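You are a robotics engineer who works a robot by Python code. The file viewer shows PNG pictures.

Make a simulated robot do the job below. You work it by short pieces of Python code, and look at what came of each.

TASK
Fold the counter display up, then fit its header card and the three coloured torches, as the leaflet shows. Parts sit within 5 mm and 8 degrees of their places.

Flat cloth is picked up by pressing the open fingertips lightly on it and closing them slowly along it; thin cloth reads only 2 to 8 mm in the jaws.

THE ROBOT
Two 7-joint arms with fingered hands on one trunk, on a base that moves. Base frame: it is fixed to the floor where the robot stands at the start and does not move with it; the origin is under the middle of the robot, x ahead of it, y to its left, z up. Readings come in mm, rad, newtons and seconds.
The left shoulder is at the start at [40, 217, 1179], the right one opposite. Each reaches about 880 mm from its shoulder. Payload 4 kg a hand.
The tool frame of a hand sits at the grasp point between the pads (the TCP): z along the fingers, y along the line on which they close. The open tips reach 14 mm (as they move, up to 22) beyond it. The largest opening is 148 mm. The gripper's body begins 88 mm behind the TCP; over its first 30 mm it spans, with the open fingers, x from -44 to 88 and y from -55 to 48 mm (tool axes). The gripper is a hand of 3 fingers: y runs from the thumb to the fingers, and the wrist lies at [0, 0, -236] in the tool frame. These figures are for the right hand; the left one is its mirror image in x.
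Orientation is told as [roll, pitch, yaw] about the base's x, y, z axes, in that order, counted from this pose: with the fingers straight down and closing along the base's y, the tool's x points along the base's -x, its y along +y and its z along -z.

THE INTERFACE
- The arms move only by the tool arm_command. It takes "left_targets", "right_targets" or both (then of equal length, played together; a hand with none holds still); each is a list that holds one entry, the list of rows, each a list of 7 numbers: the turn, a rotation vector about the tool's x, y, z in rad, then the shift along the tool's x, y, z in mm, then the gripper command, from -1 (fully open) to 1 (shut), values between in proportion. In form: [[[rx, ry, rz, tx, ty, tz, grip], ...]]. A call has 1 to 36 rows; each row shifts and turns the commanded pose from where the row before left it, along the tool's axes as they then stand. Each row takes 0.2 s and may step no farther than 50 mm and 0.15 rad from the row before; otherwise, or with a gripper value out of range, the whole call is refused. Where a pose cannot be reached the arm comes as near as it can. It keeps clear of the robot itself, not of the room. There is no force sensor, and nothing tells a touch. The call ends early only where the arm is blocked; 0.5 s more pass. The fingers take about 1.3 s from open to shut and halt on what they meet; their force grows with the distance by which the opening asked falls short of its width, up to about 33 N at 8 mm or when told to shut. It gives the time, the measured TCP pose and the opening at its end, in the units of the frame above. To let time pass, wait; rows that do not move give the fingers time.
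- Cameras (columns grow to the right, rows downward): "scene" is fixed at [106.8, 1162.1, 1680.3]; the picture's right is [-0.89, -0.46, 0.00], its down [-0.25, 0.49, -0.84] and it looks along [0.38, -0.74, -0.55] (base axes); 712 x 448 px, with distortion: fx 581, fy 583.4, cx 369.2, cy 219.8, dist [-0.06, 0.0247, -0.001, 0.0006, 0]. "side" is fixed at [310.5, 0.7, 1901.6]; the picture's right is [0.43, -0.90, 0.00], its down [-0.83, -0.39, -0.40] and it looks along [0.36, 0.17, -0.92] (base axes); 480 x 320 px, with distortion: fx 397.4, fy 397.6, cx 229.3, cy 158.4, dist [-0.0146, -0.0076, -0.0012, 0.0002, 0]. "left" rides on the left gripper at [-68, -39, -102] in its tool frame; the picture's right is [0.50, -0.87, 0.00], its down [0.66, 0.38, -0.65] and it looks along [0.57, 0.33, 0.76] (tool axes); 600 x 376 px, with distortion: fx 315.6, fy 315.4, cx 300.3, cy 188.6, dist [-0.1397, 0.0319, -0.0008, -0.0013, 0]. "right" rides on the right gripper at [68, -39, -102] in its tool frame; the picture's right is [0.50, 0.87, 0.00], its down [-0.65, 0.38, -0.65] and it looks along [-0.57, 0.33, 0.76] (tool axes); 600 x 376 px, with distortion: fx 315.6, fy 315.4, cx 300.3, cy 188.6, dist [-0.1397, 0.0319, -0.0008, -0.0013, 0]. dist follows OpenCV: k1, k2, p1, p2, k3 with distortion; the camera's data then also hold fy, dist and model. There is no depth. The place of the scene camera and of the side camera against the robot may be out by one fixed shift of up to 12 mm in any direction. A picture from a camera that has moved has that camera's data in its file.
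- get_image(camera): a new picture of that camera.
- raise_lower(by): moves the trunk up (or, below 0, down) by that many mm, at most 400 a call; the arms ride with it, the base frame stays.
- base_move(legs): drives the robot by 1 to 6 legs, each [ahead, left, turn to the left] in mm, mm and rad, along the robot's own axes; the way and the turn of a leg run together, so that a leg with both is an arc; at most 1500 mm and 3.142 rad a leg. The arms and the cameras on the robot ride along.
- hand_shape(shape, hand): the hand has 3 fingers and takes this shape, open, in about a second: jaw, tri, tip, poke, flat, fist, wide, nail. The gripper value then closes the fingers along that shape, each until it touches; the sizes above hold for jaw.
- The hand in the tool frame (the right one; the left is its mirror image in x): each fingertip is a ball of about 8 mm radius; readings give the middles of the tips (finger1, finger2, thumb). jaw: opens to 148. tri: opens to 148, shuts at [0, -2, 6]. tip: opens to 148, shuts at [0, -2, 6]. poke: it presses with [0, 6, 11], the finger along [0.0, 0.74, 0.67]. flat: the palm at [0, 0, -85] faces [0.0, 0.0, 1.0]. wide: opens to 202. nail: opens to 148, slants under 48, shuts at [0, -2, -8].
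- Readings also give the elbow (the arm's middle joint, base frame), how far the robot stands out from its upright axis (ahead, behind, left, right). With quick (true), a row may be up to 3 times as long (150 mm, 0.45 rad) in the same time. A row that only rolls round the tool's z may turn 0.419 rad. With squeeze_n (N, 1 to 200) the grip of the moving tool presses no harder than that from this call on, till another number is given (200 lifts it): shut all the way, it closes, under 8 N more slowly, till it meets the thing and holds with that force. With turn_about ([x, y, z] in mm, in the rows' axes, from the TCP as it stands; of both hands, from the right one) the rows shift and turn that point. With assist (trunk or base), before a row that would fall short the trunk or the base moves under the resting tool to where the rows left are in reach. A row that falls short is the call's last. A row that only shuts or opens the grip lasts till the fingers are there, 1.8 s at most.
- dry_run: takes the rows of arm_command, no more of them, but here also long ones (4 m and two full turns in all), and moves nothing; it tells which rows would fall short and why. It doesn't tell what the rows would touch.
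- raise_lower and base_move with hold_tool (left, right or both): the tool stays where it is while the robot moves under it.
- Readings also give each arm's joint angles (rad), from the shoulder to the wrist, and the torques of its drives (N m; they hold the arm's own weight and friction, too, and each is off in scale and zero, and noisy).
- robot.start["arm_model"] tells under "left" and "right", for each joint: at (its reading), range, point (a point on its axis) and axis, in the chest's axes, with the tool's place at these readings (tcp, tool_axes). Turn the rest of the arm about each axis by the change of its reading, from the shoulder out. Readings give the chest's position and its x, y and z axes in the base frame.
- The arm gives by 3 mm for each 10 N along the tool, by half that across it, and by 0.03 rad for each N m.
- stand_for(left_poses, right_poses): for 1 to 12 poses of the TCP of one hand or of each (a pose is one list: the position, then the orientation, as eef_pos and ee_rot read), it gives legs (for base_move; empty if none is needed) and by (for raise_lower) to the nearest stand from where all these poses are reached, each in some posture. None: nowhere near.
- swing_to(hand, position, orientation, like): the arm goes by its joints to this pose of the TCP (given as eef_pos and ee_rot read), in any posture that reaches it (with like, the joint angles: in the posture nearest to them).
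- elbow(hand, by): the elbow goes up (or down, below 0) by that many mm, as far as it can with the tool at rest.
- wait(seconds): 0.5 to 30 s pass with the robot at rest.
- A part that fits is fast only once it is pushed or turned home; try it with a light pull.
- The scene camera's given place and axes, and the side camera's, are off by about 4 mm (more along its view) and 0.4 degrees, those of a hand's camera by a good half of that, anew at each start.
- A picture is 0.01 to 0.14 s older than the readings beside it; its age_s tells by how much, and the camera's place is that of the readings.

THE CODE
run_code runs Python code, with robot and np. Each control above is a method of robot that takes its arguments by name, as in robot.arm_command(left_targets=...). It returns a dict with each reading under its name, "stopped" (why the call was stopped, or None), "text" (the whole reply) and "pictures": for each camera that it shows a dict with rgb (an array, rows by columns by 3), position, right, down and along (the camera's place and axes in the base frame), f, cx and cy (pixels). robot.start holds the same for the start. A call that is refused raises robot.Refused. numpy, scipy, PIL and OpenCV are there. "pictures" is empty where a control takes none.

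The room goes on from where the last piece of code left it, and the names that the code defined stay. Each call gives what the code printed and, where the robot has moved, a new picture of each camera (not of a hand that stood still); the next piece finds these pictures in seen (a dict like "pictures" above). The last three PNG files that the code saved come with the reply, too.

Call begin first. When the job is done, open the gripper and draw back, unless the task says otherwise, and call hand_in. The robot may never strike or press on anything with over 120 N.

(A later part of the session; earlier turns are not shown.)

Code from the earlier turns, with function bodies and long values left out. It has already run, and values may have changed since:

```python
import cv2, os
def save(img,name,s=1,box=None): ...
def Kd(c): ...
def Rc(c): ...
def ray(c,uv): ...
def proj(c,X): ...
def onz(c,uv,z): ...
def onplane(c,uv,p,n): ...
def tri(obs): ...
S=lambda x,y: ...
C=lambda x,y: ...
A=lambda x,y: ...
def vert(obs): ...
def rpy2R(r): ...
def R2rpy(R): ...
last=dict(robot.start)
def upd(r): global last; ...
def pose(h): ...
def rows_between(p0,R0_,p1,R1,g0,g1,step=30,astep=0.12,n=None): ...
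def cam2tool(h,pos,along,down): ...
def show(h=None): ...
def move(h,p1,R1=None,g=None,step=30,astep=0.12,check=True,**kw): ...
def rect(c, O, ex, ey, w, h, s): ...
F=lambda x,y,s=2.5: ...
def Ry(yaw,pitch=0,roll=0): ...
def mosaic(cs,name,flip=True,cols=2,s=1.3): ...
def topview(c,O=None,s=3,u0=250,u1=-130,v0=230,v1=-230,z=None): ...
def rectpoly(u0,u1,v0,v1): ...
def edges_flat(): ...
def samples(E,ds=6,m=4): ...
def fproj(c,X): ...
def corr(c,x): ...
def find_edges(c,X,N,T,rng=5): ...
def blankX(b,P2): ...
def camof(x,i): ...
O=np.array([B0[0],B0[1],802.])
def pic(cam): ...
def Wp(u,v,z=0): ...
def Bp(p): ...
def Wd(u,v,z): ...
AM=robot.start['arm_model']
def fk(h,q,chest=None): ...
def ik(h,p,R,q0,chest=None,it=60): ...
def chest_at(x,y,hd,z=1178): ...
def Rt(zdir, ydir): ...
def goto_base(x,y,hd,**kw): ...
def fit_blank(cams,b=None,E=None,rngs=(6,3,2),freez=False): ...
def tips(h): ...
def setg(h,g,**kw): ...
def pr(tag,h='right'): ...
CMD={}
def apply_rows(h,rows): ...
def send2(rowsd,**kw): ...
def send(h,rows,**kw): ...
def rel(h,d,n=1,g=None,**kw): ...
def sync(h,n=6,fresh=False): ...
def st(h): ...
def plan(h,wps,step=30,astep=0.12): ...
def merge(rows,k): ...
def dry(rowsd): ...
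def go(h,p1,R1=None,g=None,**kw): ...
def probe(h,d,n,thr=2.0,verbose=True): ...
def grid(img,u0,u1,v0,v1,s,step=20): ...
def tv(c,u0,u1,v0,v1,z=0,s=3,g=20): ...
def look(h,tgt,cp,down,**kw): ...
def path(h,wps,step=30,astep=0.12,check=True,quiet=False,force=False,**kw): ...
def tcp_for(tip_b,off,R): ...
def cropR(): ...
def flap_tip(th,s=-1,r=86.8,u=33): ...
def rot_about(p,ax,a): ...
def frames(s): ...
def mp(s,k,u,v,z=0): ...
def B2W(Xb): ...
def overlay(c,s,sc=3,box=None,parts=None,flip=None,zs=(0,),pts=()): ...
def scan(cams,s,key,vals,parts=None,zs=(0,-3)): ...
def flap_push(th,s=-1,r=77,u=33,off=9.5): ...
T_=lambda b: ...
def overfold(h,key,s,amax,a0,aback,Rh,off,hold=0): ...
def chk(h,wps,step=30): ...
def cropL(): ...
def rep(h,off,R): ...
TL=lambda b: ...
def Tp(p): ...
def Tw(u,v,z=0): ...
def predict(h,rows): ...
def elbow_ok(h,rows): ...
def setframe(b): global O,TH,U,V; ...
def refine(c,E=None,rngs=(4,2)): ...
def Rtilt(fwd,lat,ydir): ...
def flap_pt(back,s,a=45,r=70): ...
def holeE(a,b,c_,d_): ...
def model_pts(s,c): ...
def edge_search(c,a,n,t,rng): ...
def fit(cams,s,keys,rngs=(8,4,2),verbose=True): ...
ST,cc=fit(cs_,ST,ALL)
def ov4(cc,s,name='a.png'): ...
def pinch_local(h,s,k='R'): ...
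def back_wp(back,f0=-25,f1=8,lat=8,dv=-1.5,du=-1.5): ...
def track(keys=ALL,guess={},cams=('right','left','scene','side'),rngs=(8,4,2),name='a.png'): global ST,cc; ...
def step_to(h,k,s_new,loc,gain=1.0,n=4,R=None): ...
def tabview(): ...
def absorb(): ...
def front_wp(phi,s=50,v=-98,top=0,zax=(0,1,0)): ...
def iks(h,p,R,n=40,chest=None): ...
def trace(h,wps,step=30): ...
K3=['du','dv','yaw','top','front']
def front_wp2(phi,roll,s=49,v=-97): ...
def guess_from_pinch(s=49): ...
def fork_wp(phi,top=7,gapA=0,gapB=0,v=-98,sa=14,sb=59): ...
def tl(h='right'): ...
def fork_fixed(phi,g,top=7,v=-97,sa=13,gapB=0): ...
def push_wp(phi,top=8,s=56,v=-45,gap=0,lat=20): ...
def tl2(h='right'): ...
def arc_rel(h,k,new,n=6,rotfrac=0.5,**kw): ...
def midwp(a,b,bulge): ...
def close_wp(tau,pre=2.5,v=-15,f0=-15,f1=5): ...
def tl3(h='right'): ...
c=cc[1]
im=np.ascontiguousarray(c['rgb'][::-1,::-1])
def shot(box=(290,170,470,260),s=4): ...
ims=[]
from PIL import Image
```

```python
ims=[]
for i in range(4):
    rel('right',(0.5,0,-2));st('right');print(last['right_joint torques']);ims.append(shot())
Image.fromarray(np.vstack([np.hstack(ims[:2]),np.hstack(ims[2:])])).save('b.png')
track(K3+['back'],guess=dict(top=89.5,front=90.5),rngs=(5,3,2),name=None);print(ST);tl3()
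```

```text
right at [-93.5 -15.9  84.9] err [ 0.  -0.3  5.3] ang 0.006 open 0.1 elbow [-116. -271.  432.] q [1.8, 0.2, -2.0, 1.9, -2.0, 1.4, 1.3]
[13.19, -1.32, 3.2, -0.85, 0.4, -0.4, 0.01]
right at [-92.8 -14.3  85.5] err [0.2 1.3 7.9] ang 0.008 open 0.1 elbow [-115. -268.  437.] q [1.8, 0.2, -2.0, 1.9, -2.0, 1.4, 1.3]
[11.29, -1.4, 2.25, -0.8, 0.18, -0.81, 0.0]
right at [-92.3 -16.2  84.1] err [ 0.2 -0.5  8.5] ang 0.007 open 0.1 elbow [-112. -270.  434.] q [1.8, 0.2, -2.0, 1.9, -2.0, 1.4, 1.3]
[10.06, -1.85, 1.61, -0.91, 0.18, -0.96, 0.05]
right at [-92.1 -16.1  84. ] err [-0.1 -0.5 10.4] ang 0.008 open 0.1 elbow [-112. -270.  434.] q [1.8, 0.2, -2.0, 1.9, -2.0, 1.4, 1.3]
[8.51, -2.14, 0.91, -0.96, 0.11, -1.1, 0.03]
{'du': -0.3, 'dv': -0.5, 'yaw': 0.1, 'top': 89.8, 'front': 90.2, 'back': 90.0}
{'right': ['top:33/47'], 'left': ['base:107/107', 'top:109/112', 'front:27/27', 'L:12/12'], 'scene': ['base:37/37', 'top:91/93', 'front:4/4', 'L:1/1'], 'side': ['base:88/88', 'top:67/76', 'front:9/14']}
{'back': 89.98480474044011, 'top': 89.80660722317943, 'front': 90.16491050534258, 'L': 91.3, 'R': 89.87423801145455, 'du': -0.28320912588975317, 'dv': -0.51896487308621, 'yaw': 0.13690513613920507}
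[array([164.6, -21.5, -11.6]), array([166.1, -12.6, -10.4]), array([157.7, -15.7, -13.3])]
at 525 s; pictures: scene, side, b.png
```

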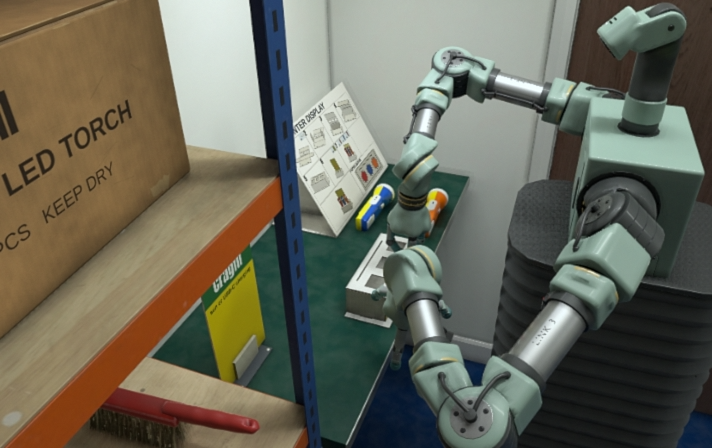

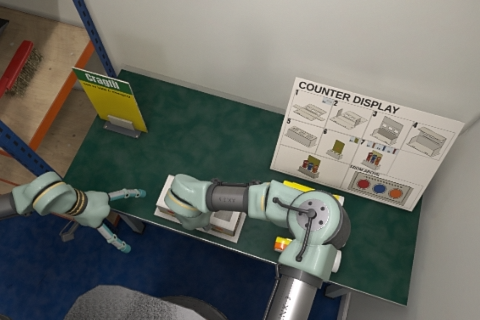

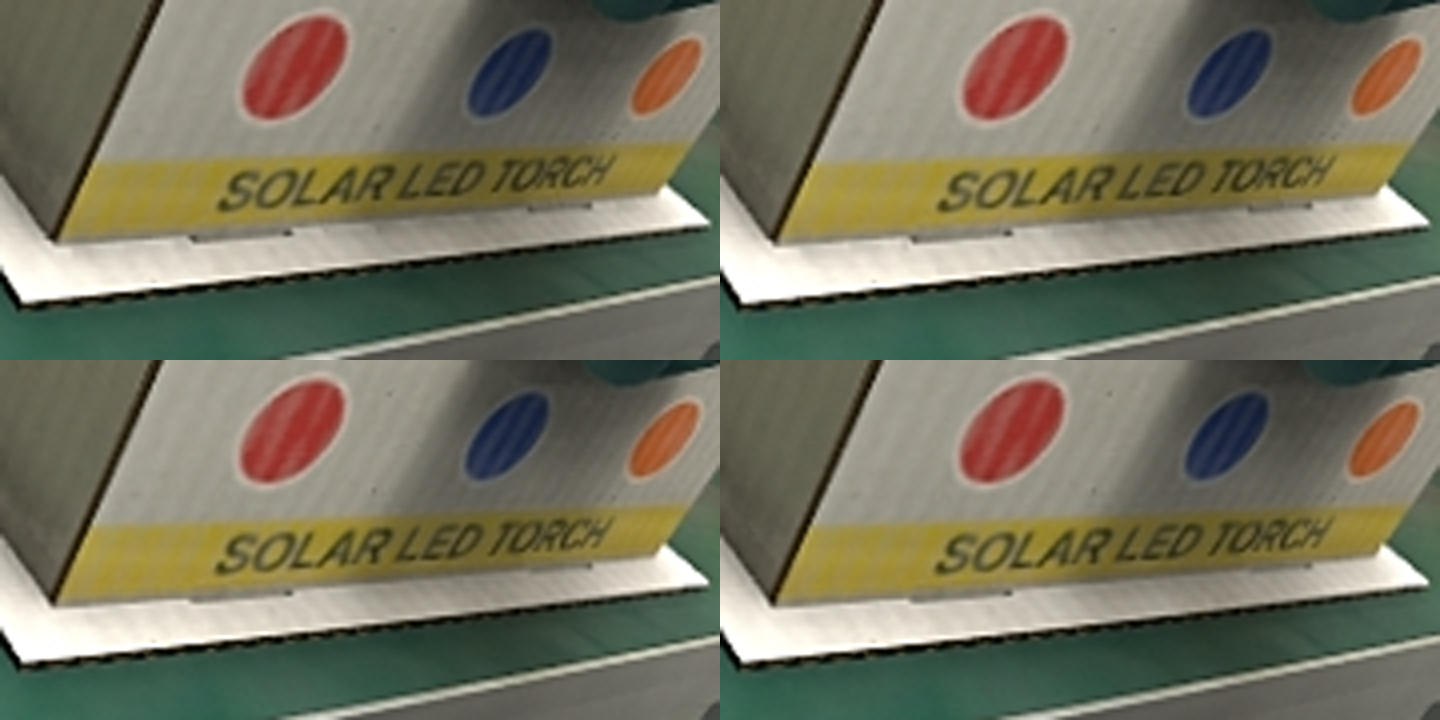

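```python
ims=[shot()]
rel('right',(-1,0,10),3);st('right');ims.append(shot())
rel('right',(0,0,6),2);st('right');ims.append(shot())
rel('right',(0,0,8),2);st('right');ims.append(shot())
Image.fromarray(np.vstack([np.hstack(ims[:2]),np.hstack(ims[2:])])).save('b.png')
track(K3+['back'],guess=dict(top=89.5,front=90.5),rngs=(8,5,3,2));print(ST);tl3()
```

```text
right at [-93.3 -15.1  83.8] err [-0.3  0.6  0.2] ang 0.006 open 0.1 elbow [-114. -272.  436.] q [1.8, 0.2, -2.0, 1.9, -2.0, 1.4, 1.3]
right at [-93.7 -15.2  90. ] err [-0.7  0.4  0.4] ang 0.004 open 0.1 elbow [-116. -273.  437.] q [1.8, 0.2, -2.0, 1.9, -2.0, 1.4, 1.3]
right at [-93.4 -16.2  97.8] err [-0.4 -0.6  0.2] ang 0.003 open 0.1 elbow [-117. -272.  447.] q [1.8, 0.2, -2.0, 1.9, -1.9, 1.4, 1.3]
{'du': -0.2, 'dv': -0.0, 'yaw': 0.1, 'top': 89.8, 'front': 79.6, 'back': 90.1}
{'right': ['top:41/49'], 'left': ['base:103/103', 'top:127/136', 'front:45/54', 'L:27/28'], 'scene': ['base:37/37', 'top:93/94', 'front:2/2'], 'side': ['base:91/91', 'top:65/77', 'front:39/51']}
{'back': 90.1495245104926, 'top': 89.76759502099047, 'front': 79.56633340888149, 'L': 91.3, 'R': 89.87423801145455, 'du': -0.18459862485359857, 'dv': -0.030622579977530665, 'yaw': 0.1437388181673197}
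[array([164.9, -23.4, -26. ]), array([167.4, -13.3, -24.4]), array([158.2, -16.2, -26.1])]
at 528 s; pictures: scene, right, side, b.png, a.png
```

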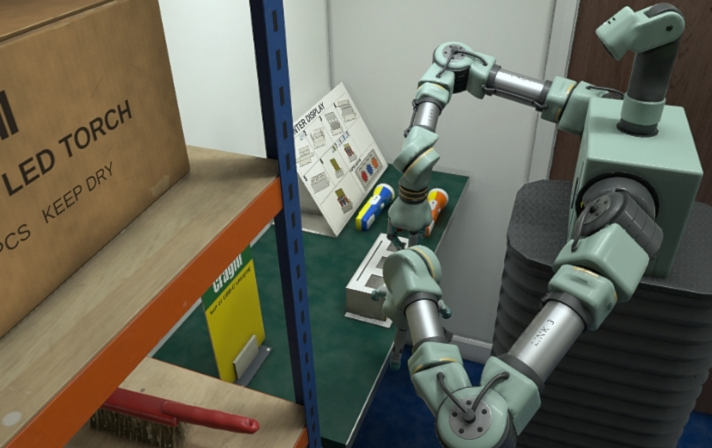

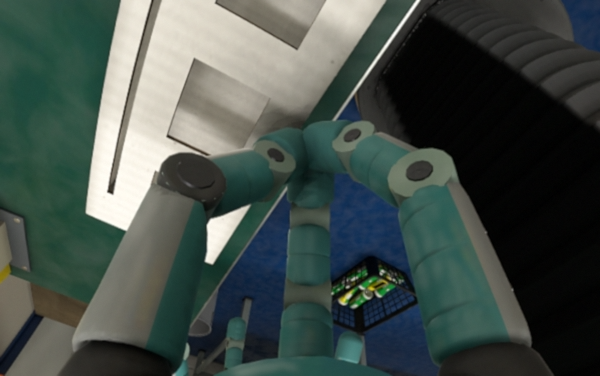

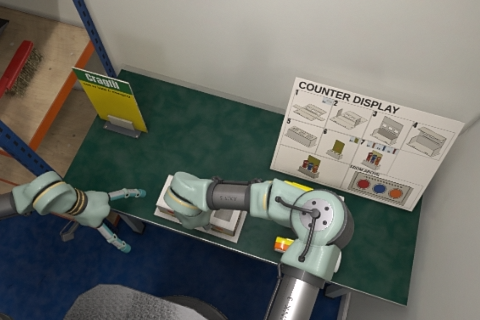

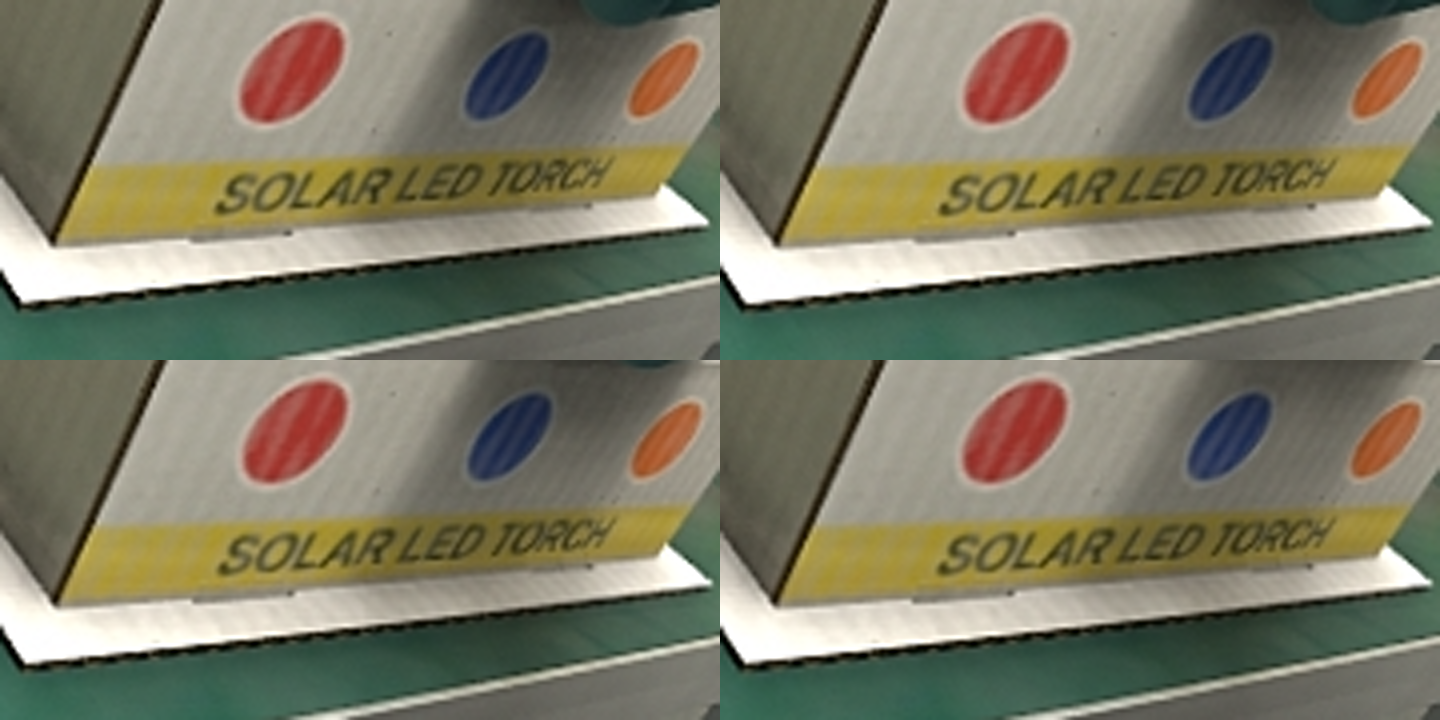

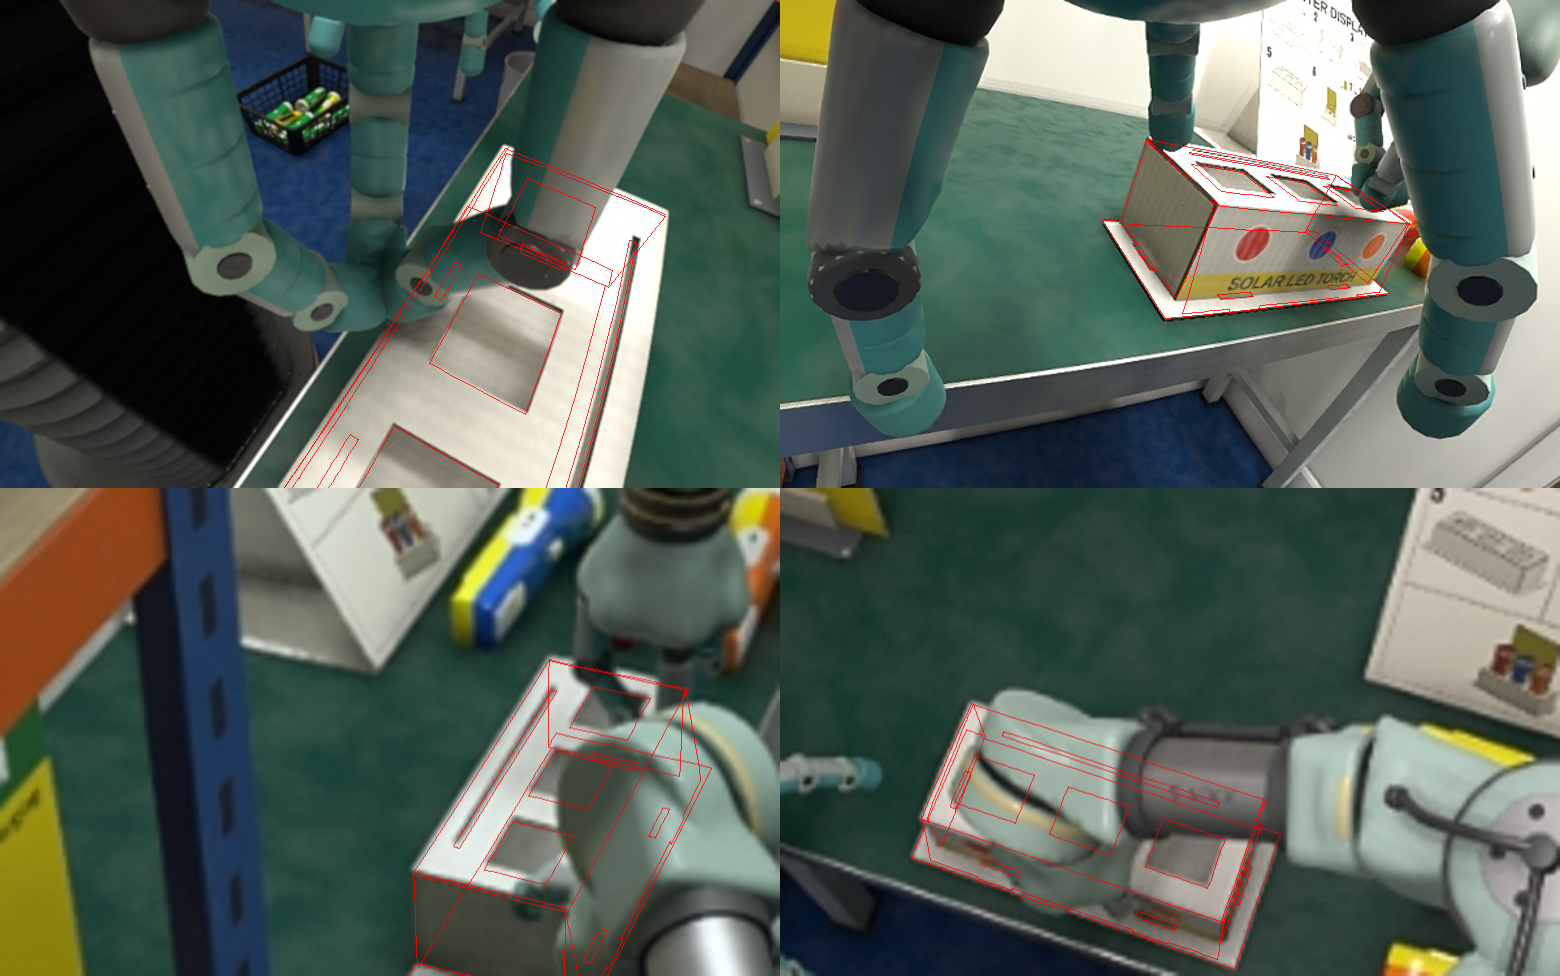

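```python
ST['front']=90.0
rel('right',(0,0,60),3)
setg('right',-1)
p,R=CMD['right'];c=pic('right');print(Bp(c['position']),Bp(np.array(c['along'])+O).round(2),Bp(np.array(c['down'])+O).round(2))
track(K3+['back'],guess=dict(top=89.8,front=90),rngs=(3,2));print(ST)
```

```text
[-62.7  -81.99 261.12] [-0.28  0.57 -0.77] [-0.42  0.65  0.63]
{'du': -0.5, 'dv': -0.1, 'yaw': 0.1, 'top': 89.9, 'front': 90.2, 'back': 90.0}
{'right': ['top:104/108'], 'left': ['base:106/106', 'top:157/158', 'front:25/25', 'L:18/18'], 'scene': ['base:37/37', 'top:109/110', 'front:3/3', 'L:1/1'], 'side': ['base:98/98', 'top:80/89', 'front:6/17']}
{'back': 90.03881189826477, 'top': 89.88822040033897, 'front': 90.22835143874788, 'L': 91.3, 'R': 89.87423801145455, 'du': -0.45769793270194364, 'dv': -0.05279834044713562, 'yaw': 0.14053247464854038}
at 530 s; pictures: scene, right, side, a.png
```

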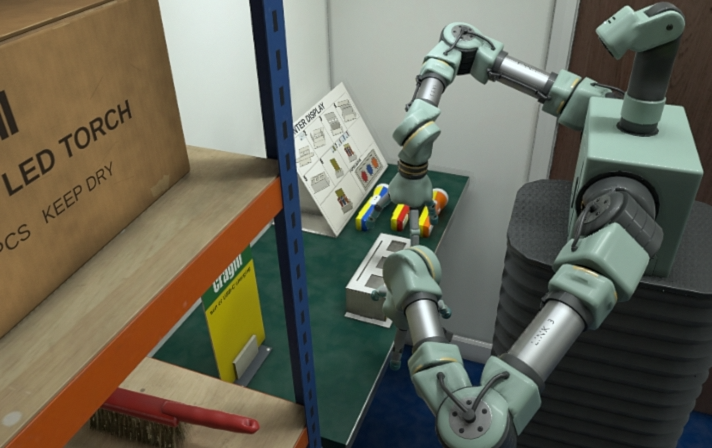

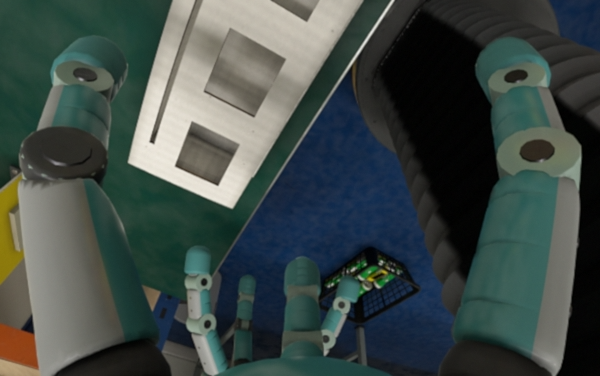

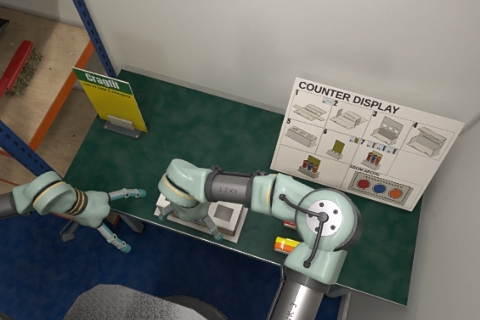

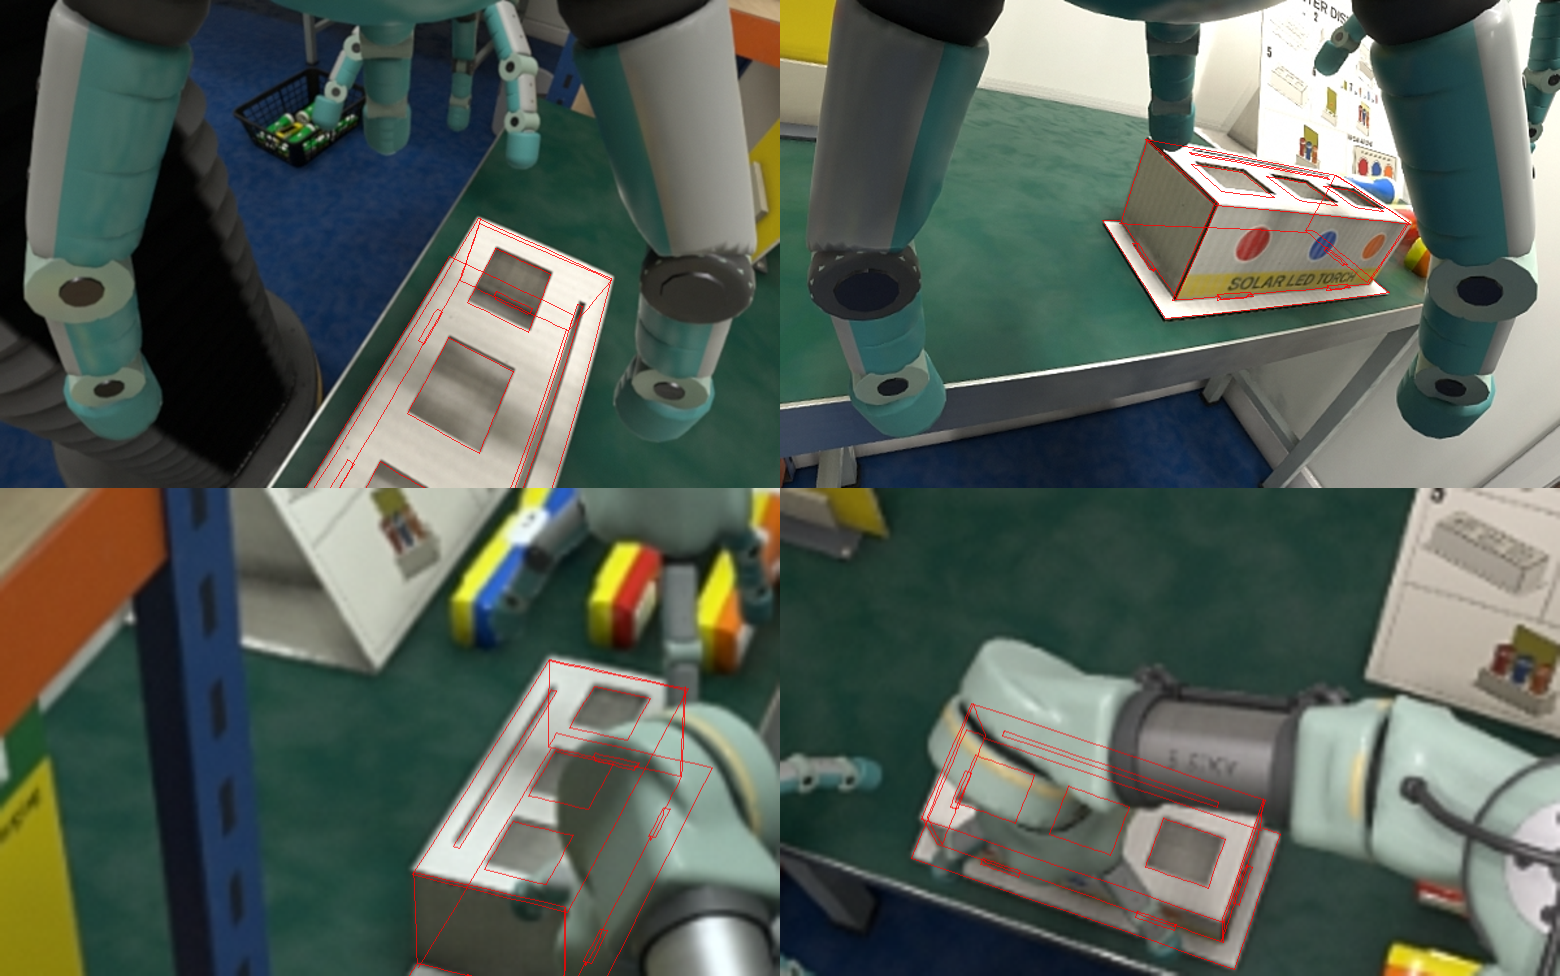

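```python
absorb()
cs,cd=pic('scene'),pic('side')
a=cv2.resize(cs['rgb'][230:400,185:295],None,fx=6,fy=6,interpolation=cv2.INTER_CUBIC)
b=cv2.resize(cd['rgb'][55:157,60:165],None,fx=10,fy=10,interpolation=cv2.INTER_CUBIC)
Image.fromarray(np.hstack([a,b])).save('a.png')
print(Bp(Tw(130,223,0)),Bp(Tw(130,385,0)),Bp(Tw(-88,444,0)))
print(AM['left']['range'])
print(last['left_joint angles'],last['right_joint angles'])
```

```text
frame: table coords [  0.1 -23.7   0. ] yaw -0.71
[126.81 248.3    0.  ] [124.81 410.29   0.  ] [-93.9  466.59   0.  ]
[[-1.15192, 2.96706], [-0.40143, 2.56563], [-2.56563, 2.56563], [0.03491, 2.51327], [-2.86234, 2.86234], [-2.86234, 2.86234], [-3.00197, 3.00197]]
[0.709, 1.047, -0.85, 2.327, -2.297, 1.574, 2.248] [1.899, 0.209, -1.934, 1.901, -1.826, 1.431, 1.246]
at 530 s; pictures: a.png
```

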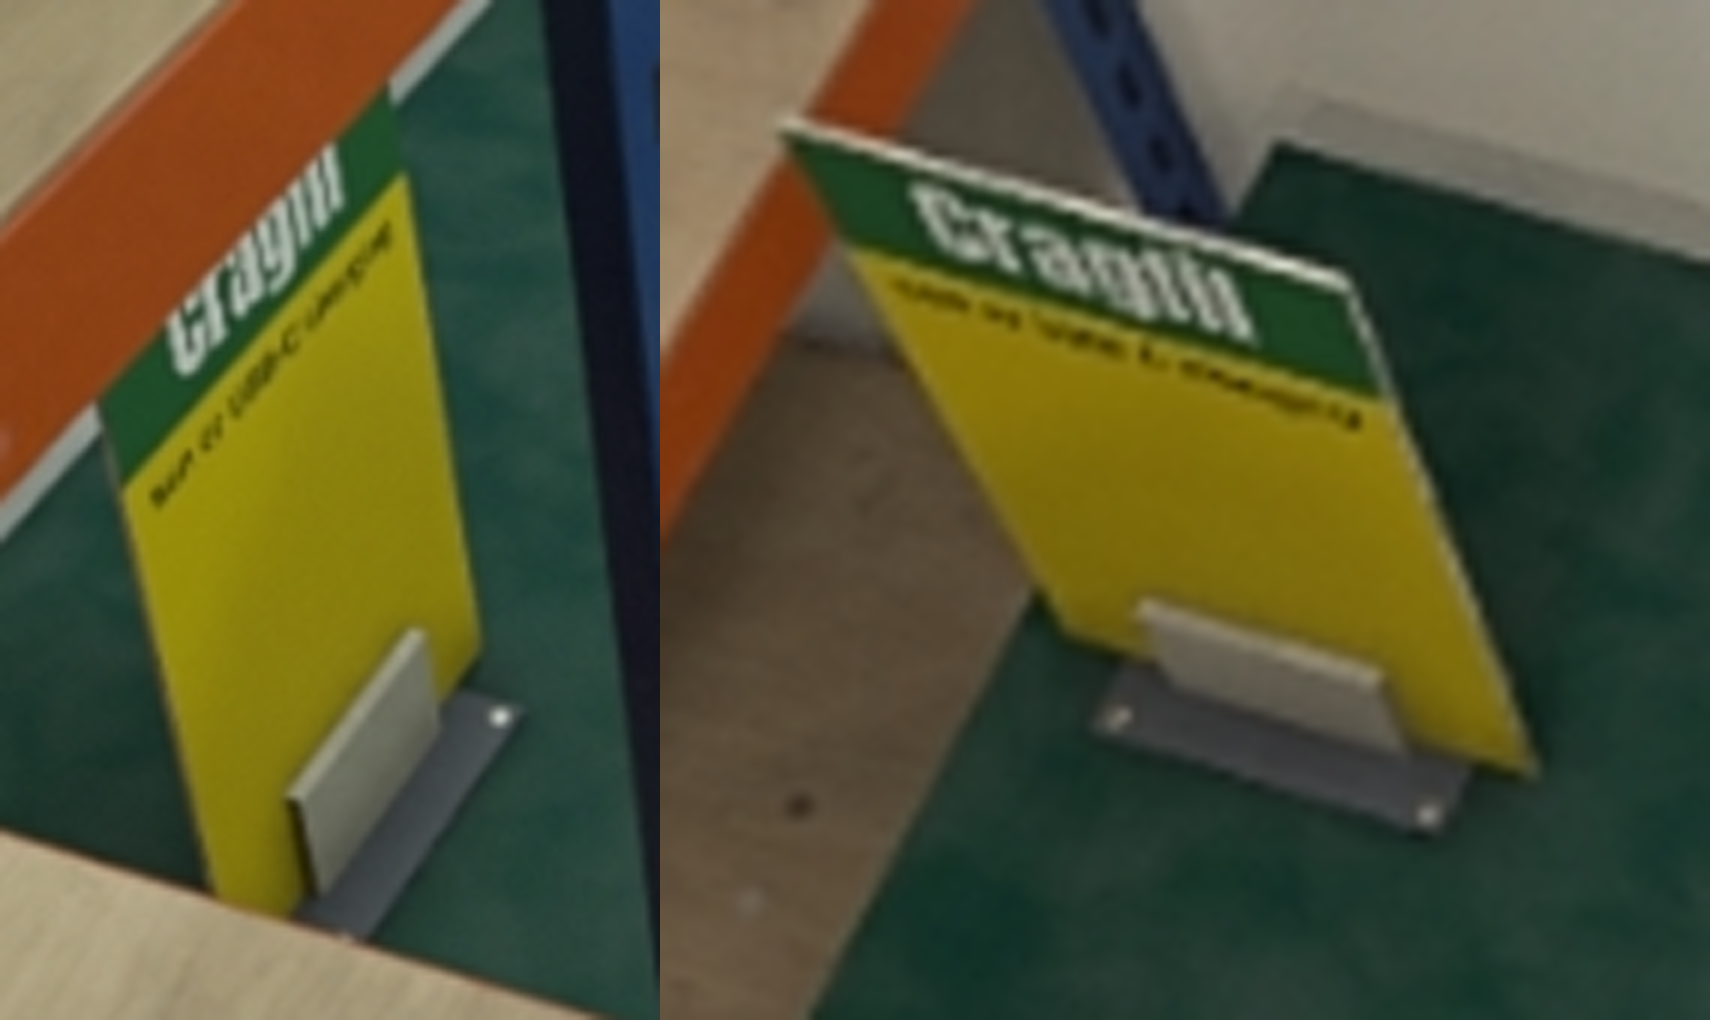

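```python
sp=lambda x,y:((x+.5)/6-.5+185,(y+.5)/6-.5+230)
dp=lambda x,y:((x-660+.5)/10-.5+60,(y+.5)/10-.5+55)
for n,a_,b_ in [('gyL',(125,490),(848,250)),('gyR',(405,175),(1383,400)),('BR',(482,655),(1532,777)),('clipTL',(300,803),(1140,615)),('clipTR',(424,636),(1378,690)),('screwR',(500,716),(1428,815))]:
    X,e=tri([(cs,sp(*a_)),(cd,dp(*b_))]);print(n,Bp(X).round(1),e)
g1=tri([(cs,sp(125,490)),(cd,dp(848,250))])[0];g2=tri([(cs,sp(405,175)),(cd,dp(1383,400))])[0]
n_=np.cross(g2-g1,[0,0,1]);n_/=np.linalg.norm(n_)
for n,b_ in [('TL',(785,130)),('TR',(1348,292)),('BL',(1062,630)),('BR',(1532,777))]: print(n,Bp(onplane(cd,dp(*b_),g1,n_)).round(1))
# shelf beam seen in scene: upper beam
for uv in [(280,180),(280,215),(100,300),(100,345)]:
    print(uv,Tp(onplane(cs,uv,Tw(0,444,0),Tw(0,1,0)-Tw(0,0,0))).round())
```

```text
gyL [129.4 405.6 209.3] [0.4, 0.4]
gyR [131.2 248.6 210.2] [0.8, 0.8]
BR [129.3 248.3  -0. ] [0.8, 0.8]
clipTL [122.9 366.   45.7] [0.2, 0.2]
clipTR [123.2 286.6  45.8] [0.2, 0.2]
screwR [107.1 273.2   1.3] [0.1, 0.1]
TL [129.4 403.3 262.4]
TR [131.2 245.4 262.5]
BL [129.3 410.4   0.8]
BR [131.2 249.5  -2.5]
(280, 180) [-75. 444. 537.]
(280, 215) [-70. 444. 486.]
(100, 300) [297. 444. 237.]
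(100, 345) [338. 444. 118.]
at 530 s; pictures: none, as the robot has not moved
```

```python
print({k:v for k,v in last.items() if 'stand' in k or 'out' in k or 'chest' in k or 'trunk' in k})
def tb(u,v): return Tw(u,v,0)[:2]
hd0=last['robot x, y, heading'][2]
for (bu,bv,dz,dh) in [(-522,-47,0,0),(-522,-47,100,0),(-490,-47,100,0),(-490,-47,100,-0.2),(-490,0,100,0)]:
    ch=chest_at(*tb(bu,bv),hd0+dh,1178+dz)
    print('base',bu,bv,dz,dh)
    for pb in [(130,328,248),(130,328,320),(-13.7,0,335),(-13.7,0,248)]:
        for yd in [(-1,0,0)]:
            s=iks('left',Wp(*pb),Rt((0,0,-1),yd),n=12,chest=ch)
            print('  ',pb,yd,[(a[0].round(1).tolist(),a[1].round().tolist(),round(a[2],2)) for a in s[:2]])
```

```text
{'trunk travel left (down, up)': [-352.0, 153.0], 'stands out': [524.0, 276.0, 598.0, 329.0], 'chest position': [106.0, 131.4, 1182.3], 'chest axes': [[0.9892, 0.1464, -0.004], [-0.1464, 0.9892, -0.0014], [0.0038, 0.002, 1.0]], "right joints allow a turn about the tool's z of": [2.443, -4.189], "left joints allow a turn about the tool's z of": [5.585, -1.396]}
base -522 -47 0 0
   (130, 328, 248) (-1, 0, 0) [([1.7, 0.3, -1.6, 0.3, -2.3, 2.1, -0.8], [-138.0, 254.0, 438.0], np.float64(0.22)), ([1.8, 0.3, -1.7, 0.2, -2.1, 2.1, -0.8], [-138.0, 254.0, 439.0], np.float64(0.21))]
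   (130, 328, 320) (-1, 0, 0) []
   (-13.7, 0, 335) (-1, 0, 0) [([2.0, 0.2, -1.6, 1.3, -2.0, 2.2, 0.4], [-152.0, 213.0, 516.0], np.float64(0.58)), ([1.9, 0.2, -1.5, 1.3, -2.0, 2.2, 0.4], [-151.0, 213.0, 513.0], np.float64(0.58))]
   (-13.7, 0, 248) (-1, 0, 0) [([1.8, 0.2, -1.5, 1.5, -2.1, 2.0, 0.5], [-135.0, 226.0, 453.0], np.float64(0.61)), ([1.8, 0.2, -1.5, 1.5, -2.1, 2.1, 0.5], [-134.0, 226.0, 448.0], np.float64(0.61))]
base -522 -47 100 0
   (130, 328, 248) (-1, 0, 0) [([1.6, 0.4, -1.6, 0.5, -2.1, 1.9, -0.5], [-145.0, 297.0, 484.0], np.float64(0.49)), ([1.6, 0.4, -1.6, 0.5, -2.1, 1.9, -0.5], [-145.0, 297.0, 484.0], np.float64(0.49))]
   (130, 328, 320) (-1, 0, 0) [([1.7, 0.4, -1.7, 0.4, -2.1, 2.0, -0.7], [-143.0, 280.0, 525.0], np.float64(0.38)), ([1.7, 0.4, -1.8, 0.4, -2.1, 2.0, -0.7], [-143.0, 280.0, 527.0], np.float64(0.38))]
   (-13.7, 0, 335) (-1, 0, 0) [([1.8, 0.2, -1.6, 1.5, -2.1, 2.0, 0.5], [-133.0, 227.0, 544.0], np.float64(0.62)), ([1.7, 0.2, -1.5, 1.5, -2.1, 2.1, 0.5], [-132.0, 227.0, 538.0], np.float64(0.62))]
   (-13.7, 0, 248) (-1, 0, 0) [([1.6, 0.2, -1.6, 1.5, -2.2, 1.9, 0.6], [-128.0, 232.0, 486.0], np.float64(0.63)), ([1.5, 0.2, -1.5, 1.5, -2.2, 2.0, 0.6], [-128.0, 231.0, 471.0], np.float64(0.62))]
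base -490 -47 100 0
   (130, 328, 248) (-1, 0, 0) [([1.6, 0.6, -1.8, 0.9, -2.0, 1.8, -0.3], [-140.0, 353.0, 498.0], np.float64(0.81)), ([1.6, 0.6, -1.6, 0.9, -2.2, 1.9, -0.3], [-140.0, 354.0, 484.0], np.float64(0.71))]
   (130, 328, 320) (-1, 0, 0) [([1.7, 0.6, -1.7, 0.9, -2.1, 2.0, -0.4], [-141.0, 347.0, 532.0], np.float64(0.76)), ([1.7, 0.6, -1.6, 0.9, -2.2, 2.1, -0.4], [-140.0, 347.0, 526.0], np.float64(0.7))]
   (-13.7, 0, 335) (-1, 0, 0) [([1.7, 0.2, -1.5, 1.6, -2.1, 2.0, 0.7], [-103.0, 240.0, 543.0], np.float64(0.65)), ([1.7, 0.2, -1.5, 1.6, -2.1, 2.0, 0.7], [-103.0, 239.0, 540.0], np.float64(0.65))]
   (-13.7, 0, 248) (-1, 0, 0) [([1.6, 0.3, -1.6, 1.7, -2.2, 1.9, 0.7], [-98.0, 243.0, 483.0], np.float64(0.66)), ([1.5, 0.3, -1.5, 1.7, -2.3, 2.0, 0.7], [-98.0, 242.0, 466.0], np.float64(0.59))]
base -490 -47 100 -0.2
   (130, 328, 248) (-1, 0, 0) [([1.7, 0.9, -1.8, 1.2, -2.0, 1.8, -0.1], [-131.0, 389.0, 503.0], np.float64(0.76)), ([1.5, 0.9, -1.5, 1.2, -2.2, 2.0, -0.2], [-131.0, 391.0, 474.0], np.float64(0.62))]
   (130, 328, 320) (-1, 0, 0) [([1.7, 0.9, -1.6, 1.2, -2.2, 2.1, -0.3], [-130.0, 386.0, 519.0], np.float64(0.64)), ([1.7, 0.9, -1.5, 1.2, -2.3, 2.1, -0.3], [-129.0, 386.0, 511.0], np.float64(0.57))]
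   (-13.7, 0, 335) (-1, 0, 0) [([1.7, 0.5, -1.5, 1.8, -2.1, 2.1, 0.8], [-63.0, 248.0, 529.0], np.float64(0.71)), ([1.7, 0.5, -1.4, 1.8, -2.2, 2.1, 0.7], [-62.0, 247.0, 523.0], np.float64(0.7))]
   (-13.7, 0, 248) (-1, 0, 0) [([1.5, 0.5, -1.5, 1.9, -2.2, 2.0, 0.8], [-60.0, 252.0, 471.0], np.float64(0.63)), ([1.5, 0.5, -1.5, 1.9, -2.3, 2.0, 0.8], [-60.0, 251.0, 459.0], np.float64(0.58))]
base -490 0 100 0
   (130, 328, 248) (-1, 0, 0) [([1.6, 0.5, -1.7, 1.0, -2.1, 1.8, -0.2], [-132.0, 386.0, 495.0], np.float64(0.81)), ([1.6, 0.5, -1.6, 1.0, -2.2, 1.9, -0.2], [-132.0, 387.0, 484.0], np.float64(0.7))]
   (130, 328, 320) (-1, 0, 0) [([1.7, 0.5, -1.7, 0.9, -2.1, 2.0, -0.3], [-133.0, 380.0, 533.0], np.float64(0.77)), ([1.7, 0.5, -1.6, 0.9, -2.2, 2.0, -0.3], [-133.0, 380.0, 527.0], np.float64(0.7))]
   (-13.7, 0, 335) (-1, 0, 0) [([1.8, 0.1, -1.6, 1.5, -2.0, 2.0, 0.7], [-100.0, 242.0, 556.0], np.float64(0.53)), ([1.8, 0.1, -1.5, 1.5, -2.1, 2.0, 0.7], [-98.0, 242.0, 546.0], np.float64(0.53))]
   (-13.7, 0, 248) (-1, 0, 0) [([1.6, 0.1, -1.6, 1.6, -2.2, 1.9, 0.8], [-91.0, 245.0, 480.0], np.float64(0.53)), ([1.6, 0.1, -1.6, 1.6, -2.2, 1.9, 0.8], [-92.0, 245.0, 486.0], np.float64(0.53))]
at 530 s; pictures: none, as the robot has not moved
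```

```python
upd(robot.raise_lower(by=125))
goto_base(*tb(-510,-55),hd0)
for h in ('left','right'): CMD[h]=pose(h); sync(h); st(h)
Rh=Rt((0,0,-1),(-1,0,0))
trace('left',[(Wp(-100,200,320),None),(Wp(0,250,335),Rh),(Wp(130,328,335),Rh)])
print(Tp([*last['robot x, y, heading'][:2],802]))
```

```text
base [115.2, 124.9, 0.147]
sync left [ 0.5 -1.9 -0.5] [0.5 0.5 0.8] [-0.0, 0.0, 0.002]
left at [-143.   167.6  205.7] err [-0.1 -0.5  1.2] ang 0.0 open 147.1 elbow [-339.  494.  365.] q [0.7, 1.0, -0.9, 2.3, -2.3, 1.6, 2.3]
sync right [-0.4  1.  -0.5] [0.7 0.4 0.3] [0.0, 0.0, 0.0]
right at [-79.4 -22.2 283. ] err [ 0.6 -0.1  0.5] ang 0.0 open 147.3 elbow [-115. -288.  616.] q [1.9, 0.2, -1.9, 1.9, -1.8, 1.4, 1.2]
  q [ 0.85  1.06 -0.82  2.27 -2.18  1.67  2.19] elbow [-321.  476.  388.] wrist [-159.  260.  461.]
  q [ 0.98  1.06 -0.8   2.21 -2.1   1.77  2.12] elbow [-307.  476.  412.] wrist [-142.  272.  507.]
  q [ 1.1   1.04 -0.85  2.11 -2.06  1.86  1.93] elbow [-292.  472.  430.] wrist [-119.  278.  534.]
  q [ 1.2   1.   -0.95  2.01 -2.06  1.93  1.63] elbow [-275.  464.  443.] wrist [-92. 276. 541.]
  q [ 1.3   0.96 -1.05  1.92 -2.08  1.99  1.35] elbow [-258.  455.  458.] wrist [-68. 271. 548.]
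  q [ 1.39  0.92 -1.15  1.84 -2.1   2.05  1.07] elbow [-243.  446.  474.] wrist [-47. 264. 554.]
  q [ 1.48  0.89 -1.25  1.77 -2.13  2.09  0.81] elbow [-230.  436.  490.] wrist [-29. 255. 560.]
  q [ 1.55  0.85 -1.35  1.71 -2.16  2.11  0.56] elbow [-219.  426.  506.] wrist [-15. 245. 564.]
  q [ 1.62  0.81 -1.43  1.66 -2.18  2.11  0.32] elbow [-211.  417.  521.] wrist [ -4. 235. 568.]
  q [ 1.67  0.79 -1.51  1.63 -2.21  2.1   0.1 ] elbow [-205.  409.  533.] wrist [  3. 226. 571.]
  q [ 1.68  0.73 -1.55  1.39 -2.2   2.07 -0.07] elbow [-192.  393.  538.] wrist [ 47. 252. 571.]
  q [ 1.7   0.64 -1.59  1.1  -2.19  2.05 -0.26] elbow [-173.  366.  543.] wrist [ 90. 277. 571.]
  q [ 1.7   0.47 -1.65  0.64 -2.17  2.03 -0.55] elbow [-144.  313.  545.] wrist [134. 303. 571.]
  q [ 1.7   0.47 -1.65  0.64 -2.17  2.03 -0.55] elbow [-144.  313.  545.] wrist [134. 303. 571.]
left dry True
[-511.48  -51.53    0.  ]
at 541 s; pictures: scene, right, left, side
```

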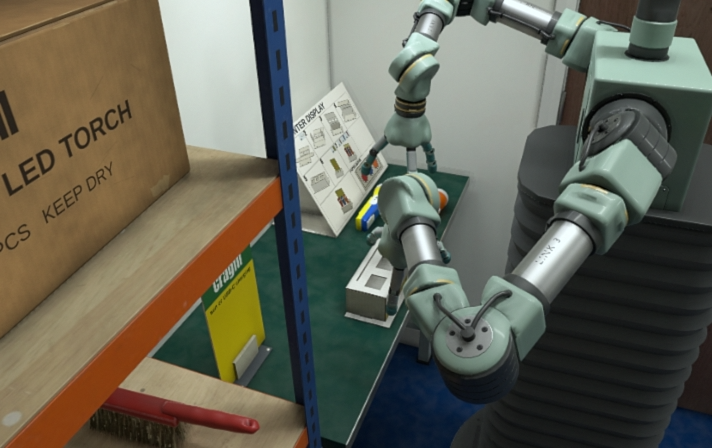

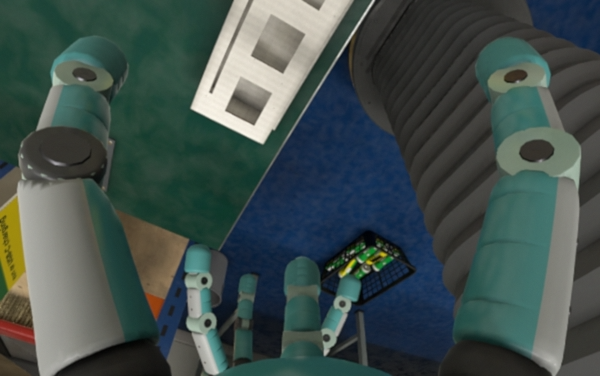

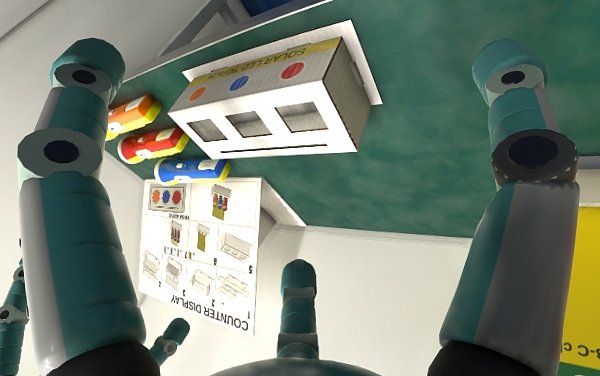

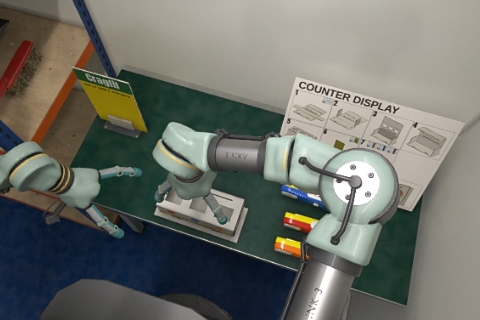

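```python
p1,R1=cam2tool('right',Wp(-40,-225,225),Wp(-14,-30,55)-Wp(-40,-225,225),Wd(0,0,1))
print(Bp(p1),[Bp(p1+R1@np.array(t)).round() for t in [[-71,41,6],[71,41,6],[0,-82,6]]])
trace('right',[(Wp(-60,-160,250),R1),(p1,R1)])
trace('left',[(Wp(-100,120,320),None),(Wp(20,100,335),Rh),(Wp(110,170,335),Rh),(Wp(130,328,335),Rh)])
```

```text
[ -28.05 -131.83  135.39] [array([-17., -51., 141.]), array([-104., -162.,  124.]), array([  37., -181.,  124.])]
  q [ 1.86  0.36 -1.95  1.95 -1.84  1.4   1.38] elbow [-124. -362.  596.] wrist [ -83. -101.  507.]
  q [ 1.83  0.52 -1.95  1.99 -1.86  1.37  1.5 ] elbow [-140. -417.  579.] wrist [ -74. -158.  495.]
  q [ 1.8   0.67 -1.96  2.01 -1.87  1.34  1.6 ] elbow [-163. -466.  562.] wrist [ -67. -216.  483.]
  q [ 1.7   0.62 -1.98  1.93 -1.92  1.27  1.62] elbow [-149. -450.  534.] wrist [ -54. -205.  437.]
  q [ 1.6   0.56 -2.    1.83 -1.96  1.2   1.63] elbow [-138. -431.  503.] wrist [ -41. -194.  392.]
  q [ 1.56  0.53 -2.    1.77 -1.97  1.17  1.62] elbow [-134. -421.  487.] wrist [ -34. -189.  369.]
  q [ 1.56  0.53 -2.    1.77 -1.97  1.17  1.62] elbow [-134. -421.  487.] wrist [ -34. -189.  369.]
right dry True
  q [ 0.89  0.96 -0.86  2.3  -2.26  1.72  2.27] elbow [-296.  456.  376.] wrist [-159.  228.  461.]
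  q [ 1.16  0.82 -0.91  2.18 -2.2   1.91  2.16] elbow [-230.  421.  415.] wrist [-119.  194.  534.]
  q [ 1.35  0.73 -1.11  1.95 -2.14  1.96  1.62] elbow [-196.  395.  453.] wrist [-63. 168. 548.]
  q [ 1.51  0.62 -1.3   1.75 -2.12  2.01  1.1 ] elbow [-167.  360.  494.] wrist [-19. 133. 560.]
  q [ 1.65  0.5  -1.48  1.59 -2.12  2.02  0.61] elbow [-147.  322.  532.] wrist [ 12.  94. 568.]
  q [ 1.71  0.43 -1.61  1.3  -2.11  1.99  0.18] elbow [-139.  299.  551.] wrist [ 67. 110. 571.]
  q [ 1.72  0.44 -1.68  0.95 -2.08  1.98 -0.18] elbow [-140.  300.  554.] wrist [120. 197. 571.]
  q [ 1.73  0.47 -1.75  0.65 -2.06  1.98 -0.52] elbow [-145.  313.  552.] wrist [134. 303. 571.]
  q [ 1.73  0.47 -1.75  0.65 -2.06  1.98 -0.52] elbow [-145.  313.  552.] wrist [134. 303. 571.]
left dry True
at 541 s; pictures: scene, side
```

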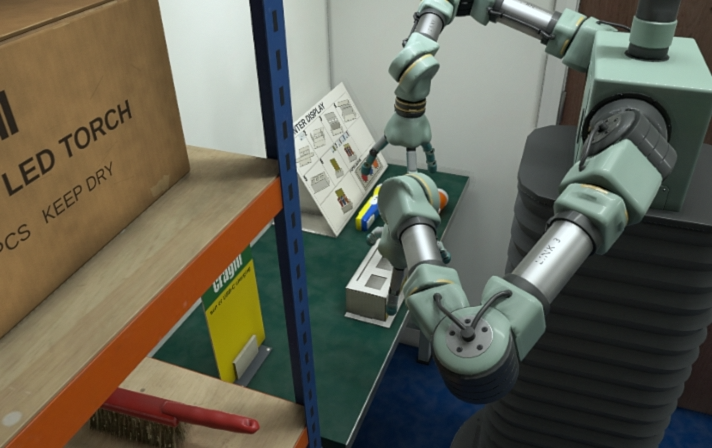

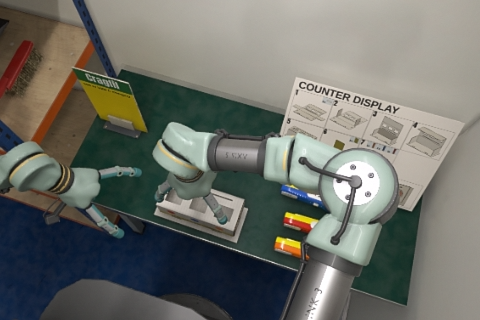

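```python
path('right',[(Wp(-60,-160,250),R1),(p1,R1)])
cA=pic('right')
track(['du','dv','yaw'],rngs=(3,2),name=None)
Image.fromarray(tv(cA,10,-110,125,-125,z=69.3,s=6,g=10)).save('a.png')
```

```text
right at [ -26.9 -130.7  135.4] err [1.1 1.1 0. ] ang 0.003 open 147.3 elbow [-129. -404.  484.] q [1.6, 0.5, -2.0, 1.8, -2.0, 1.2, 1.6]
{'du': -0.1, 'dv': -0.2, 'yaw': -0.1}
{'right': ['base:44/44', 'top:141/141', 'R:15/15'], 'left': ['base:108/108', 'top:182/182', 'front:27/27'], 'scene': ['base:52/54', 'top:79/84', 'front:8/16', 'L:8/8'], 'side': ['base:107/109', 'top:138/140', 'front:8/14']}
at 544 s; pictures: scene, right, side, a.png
```

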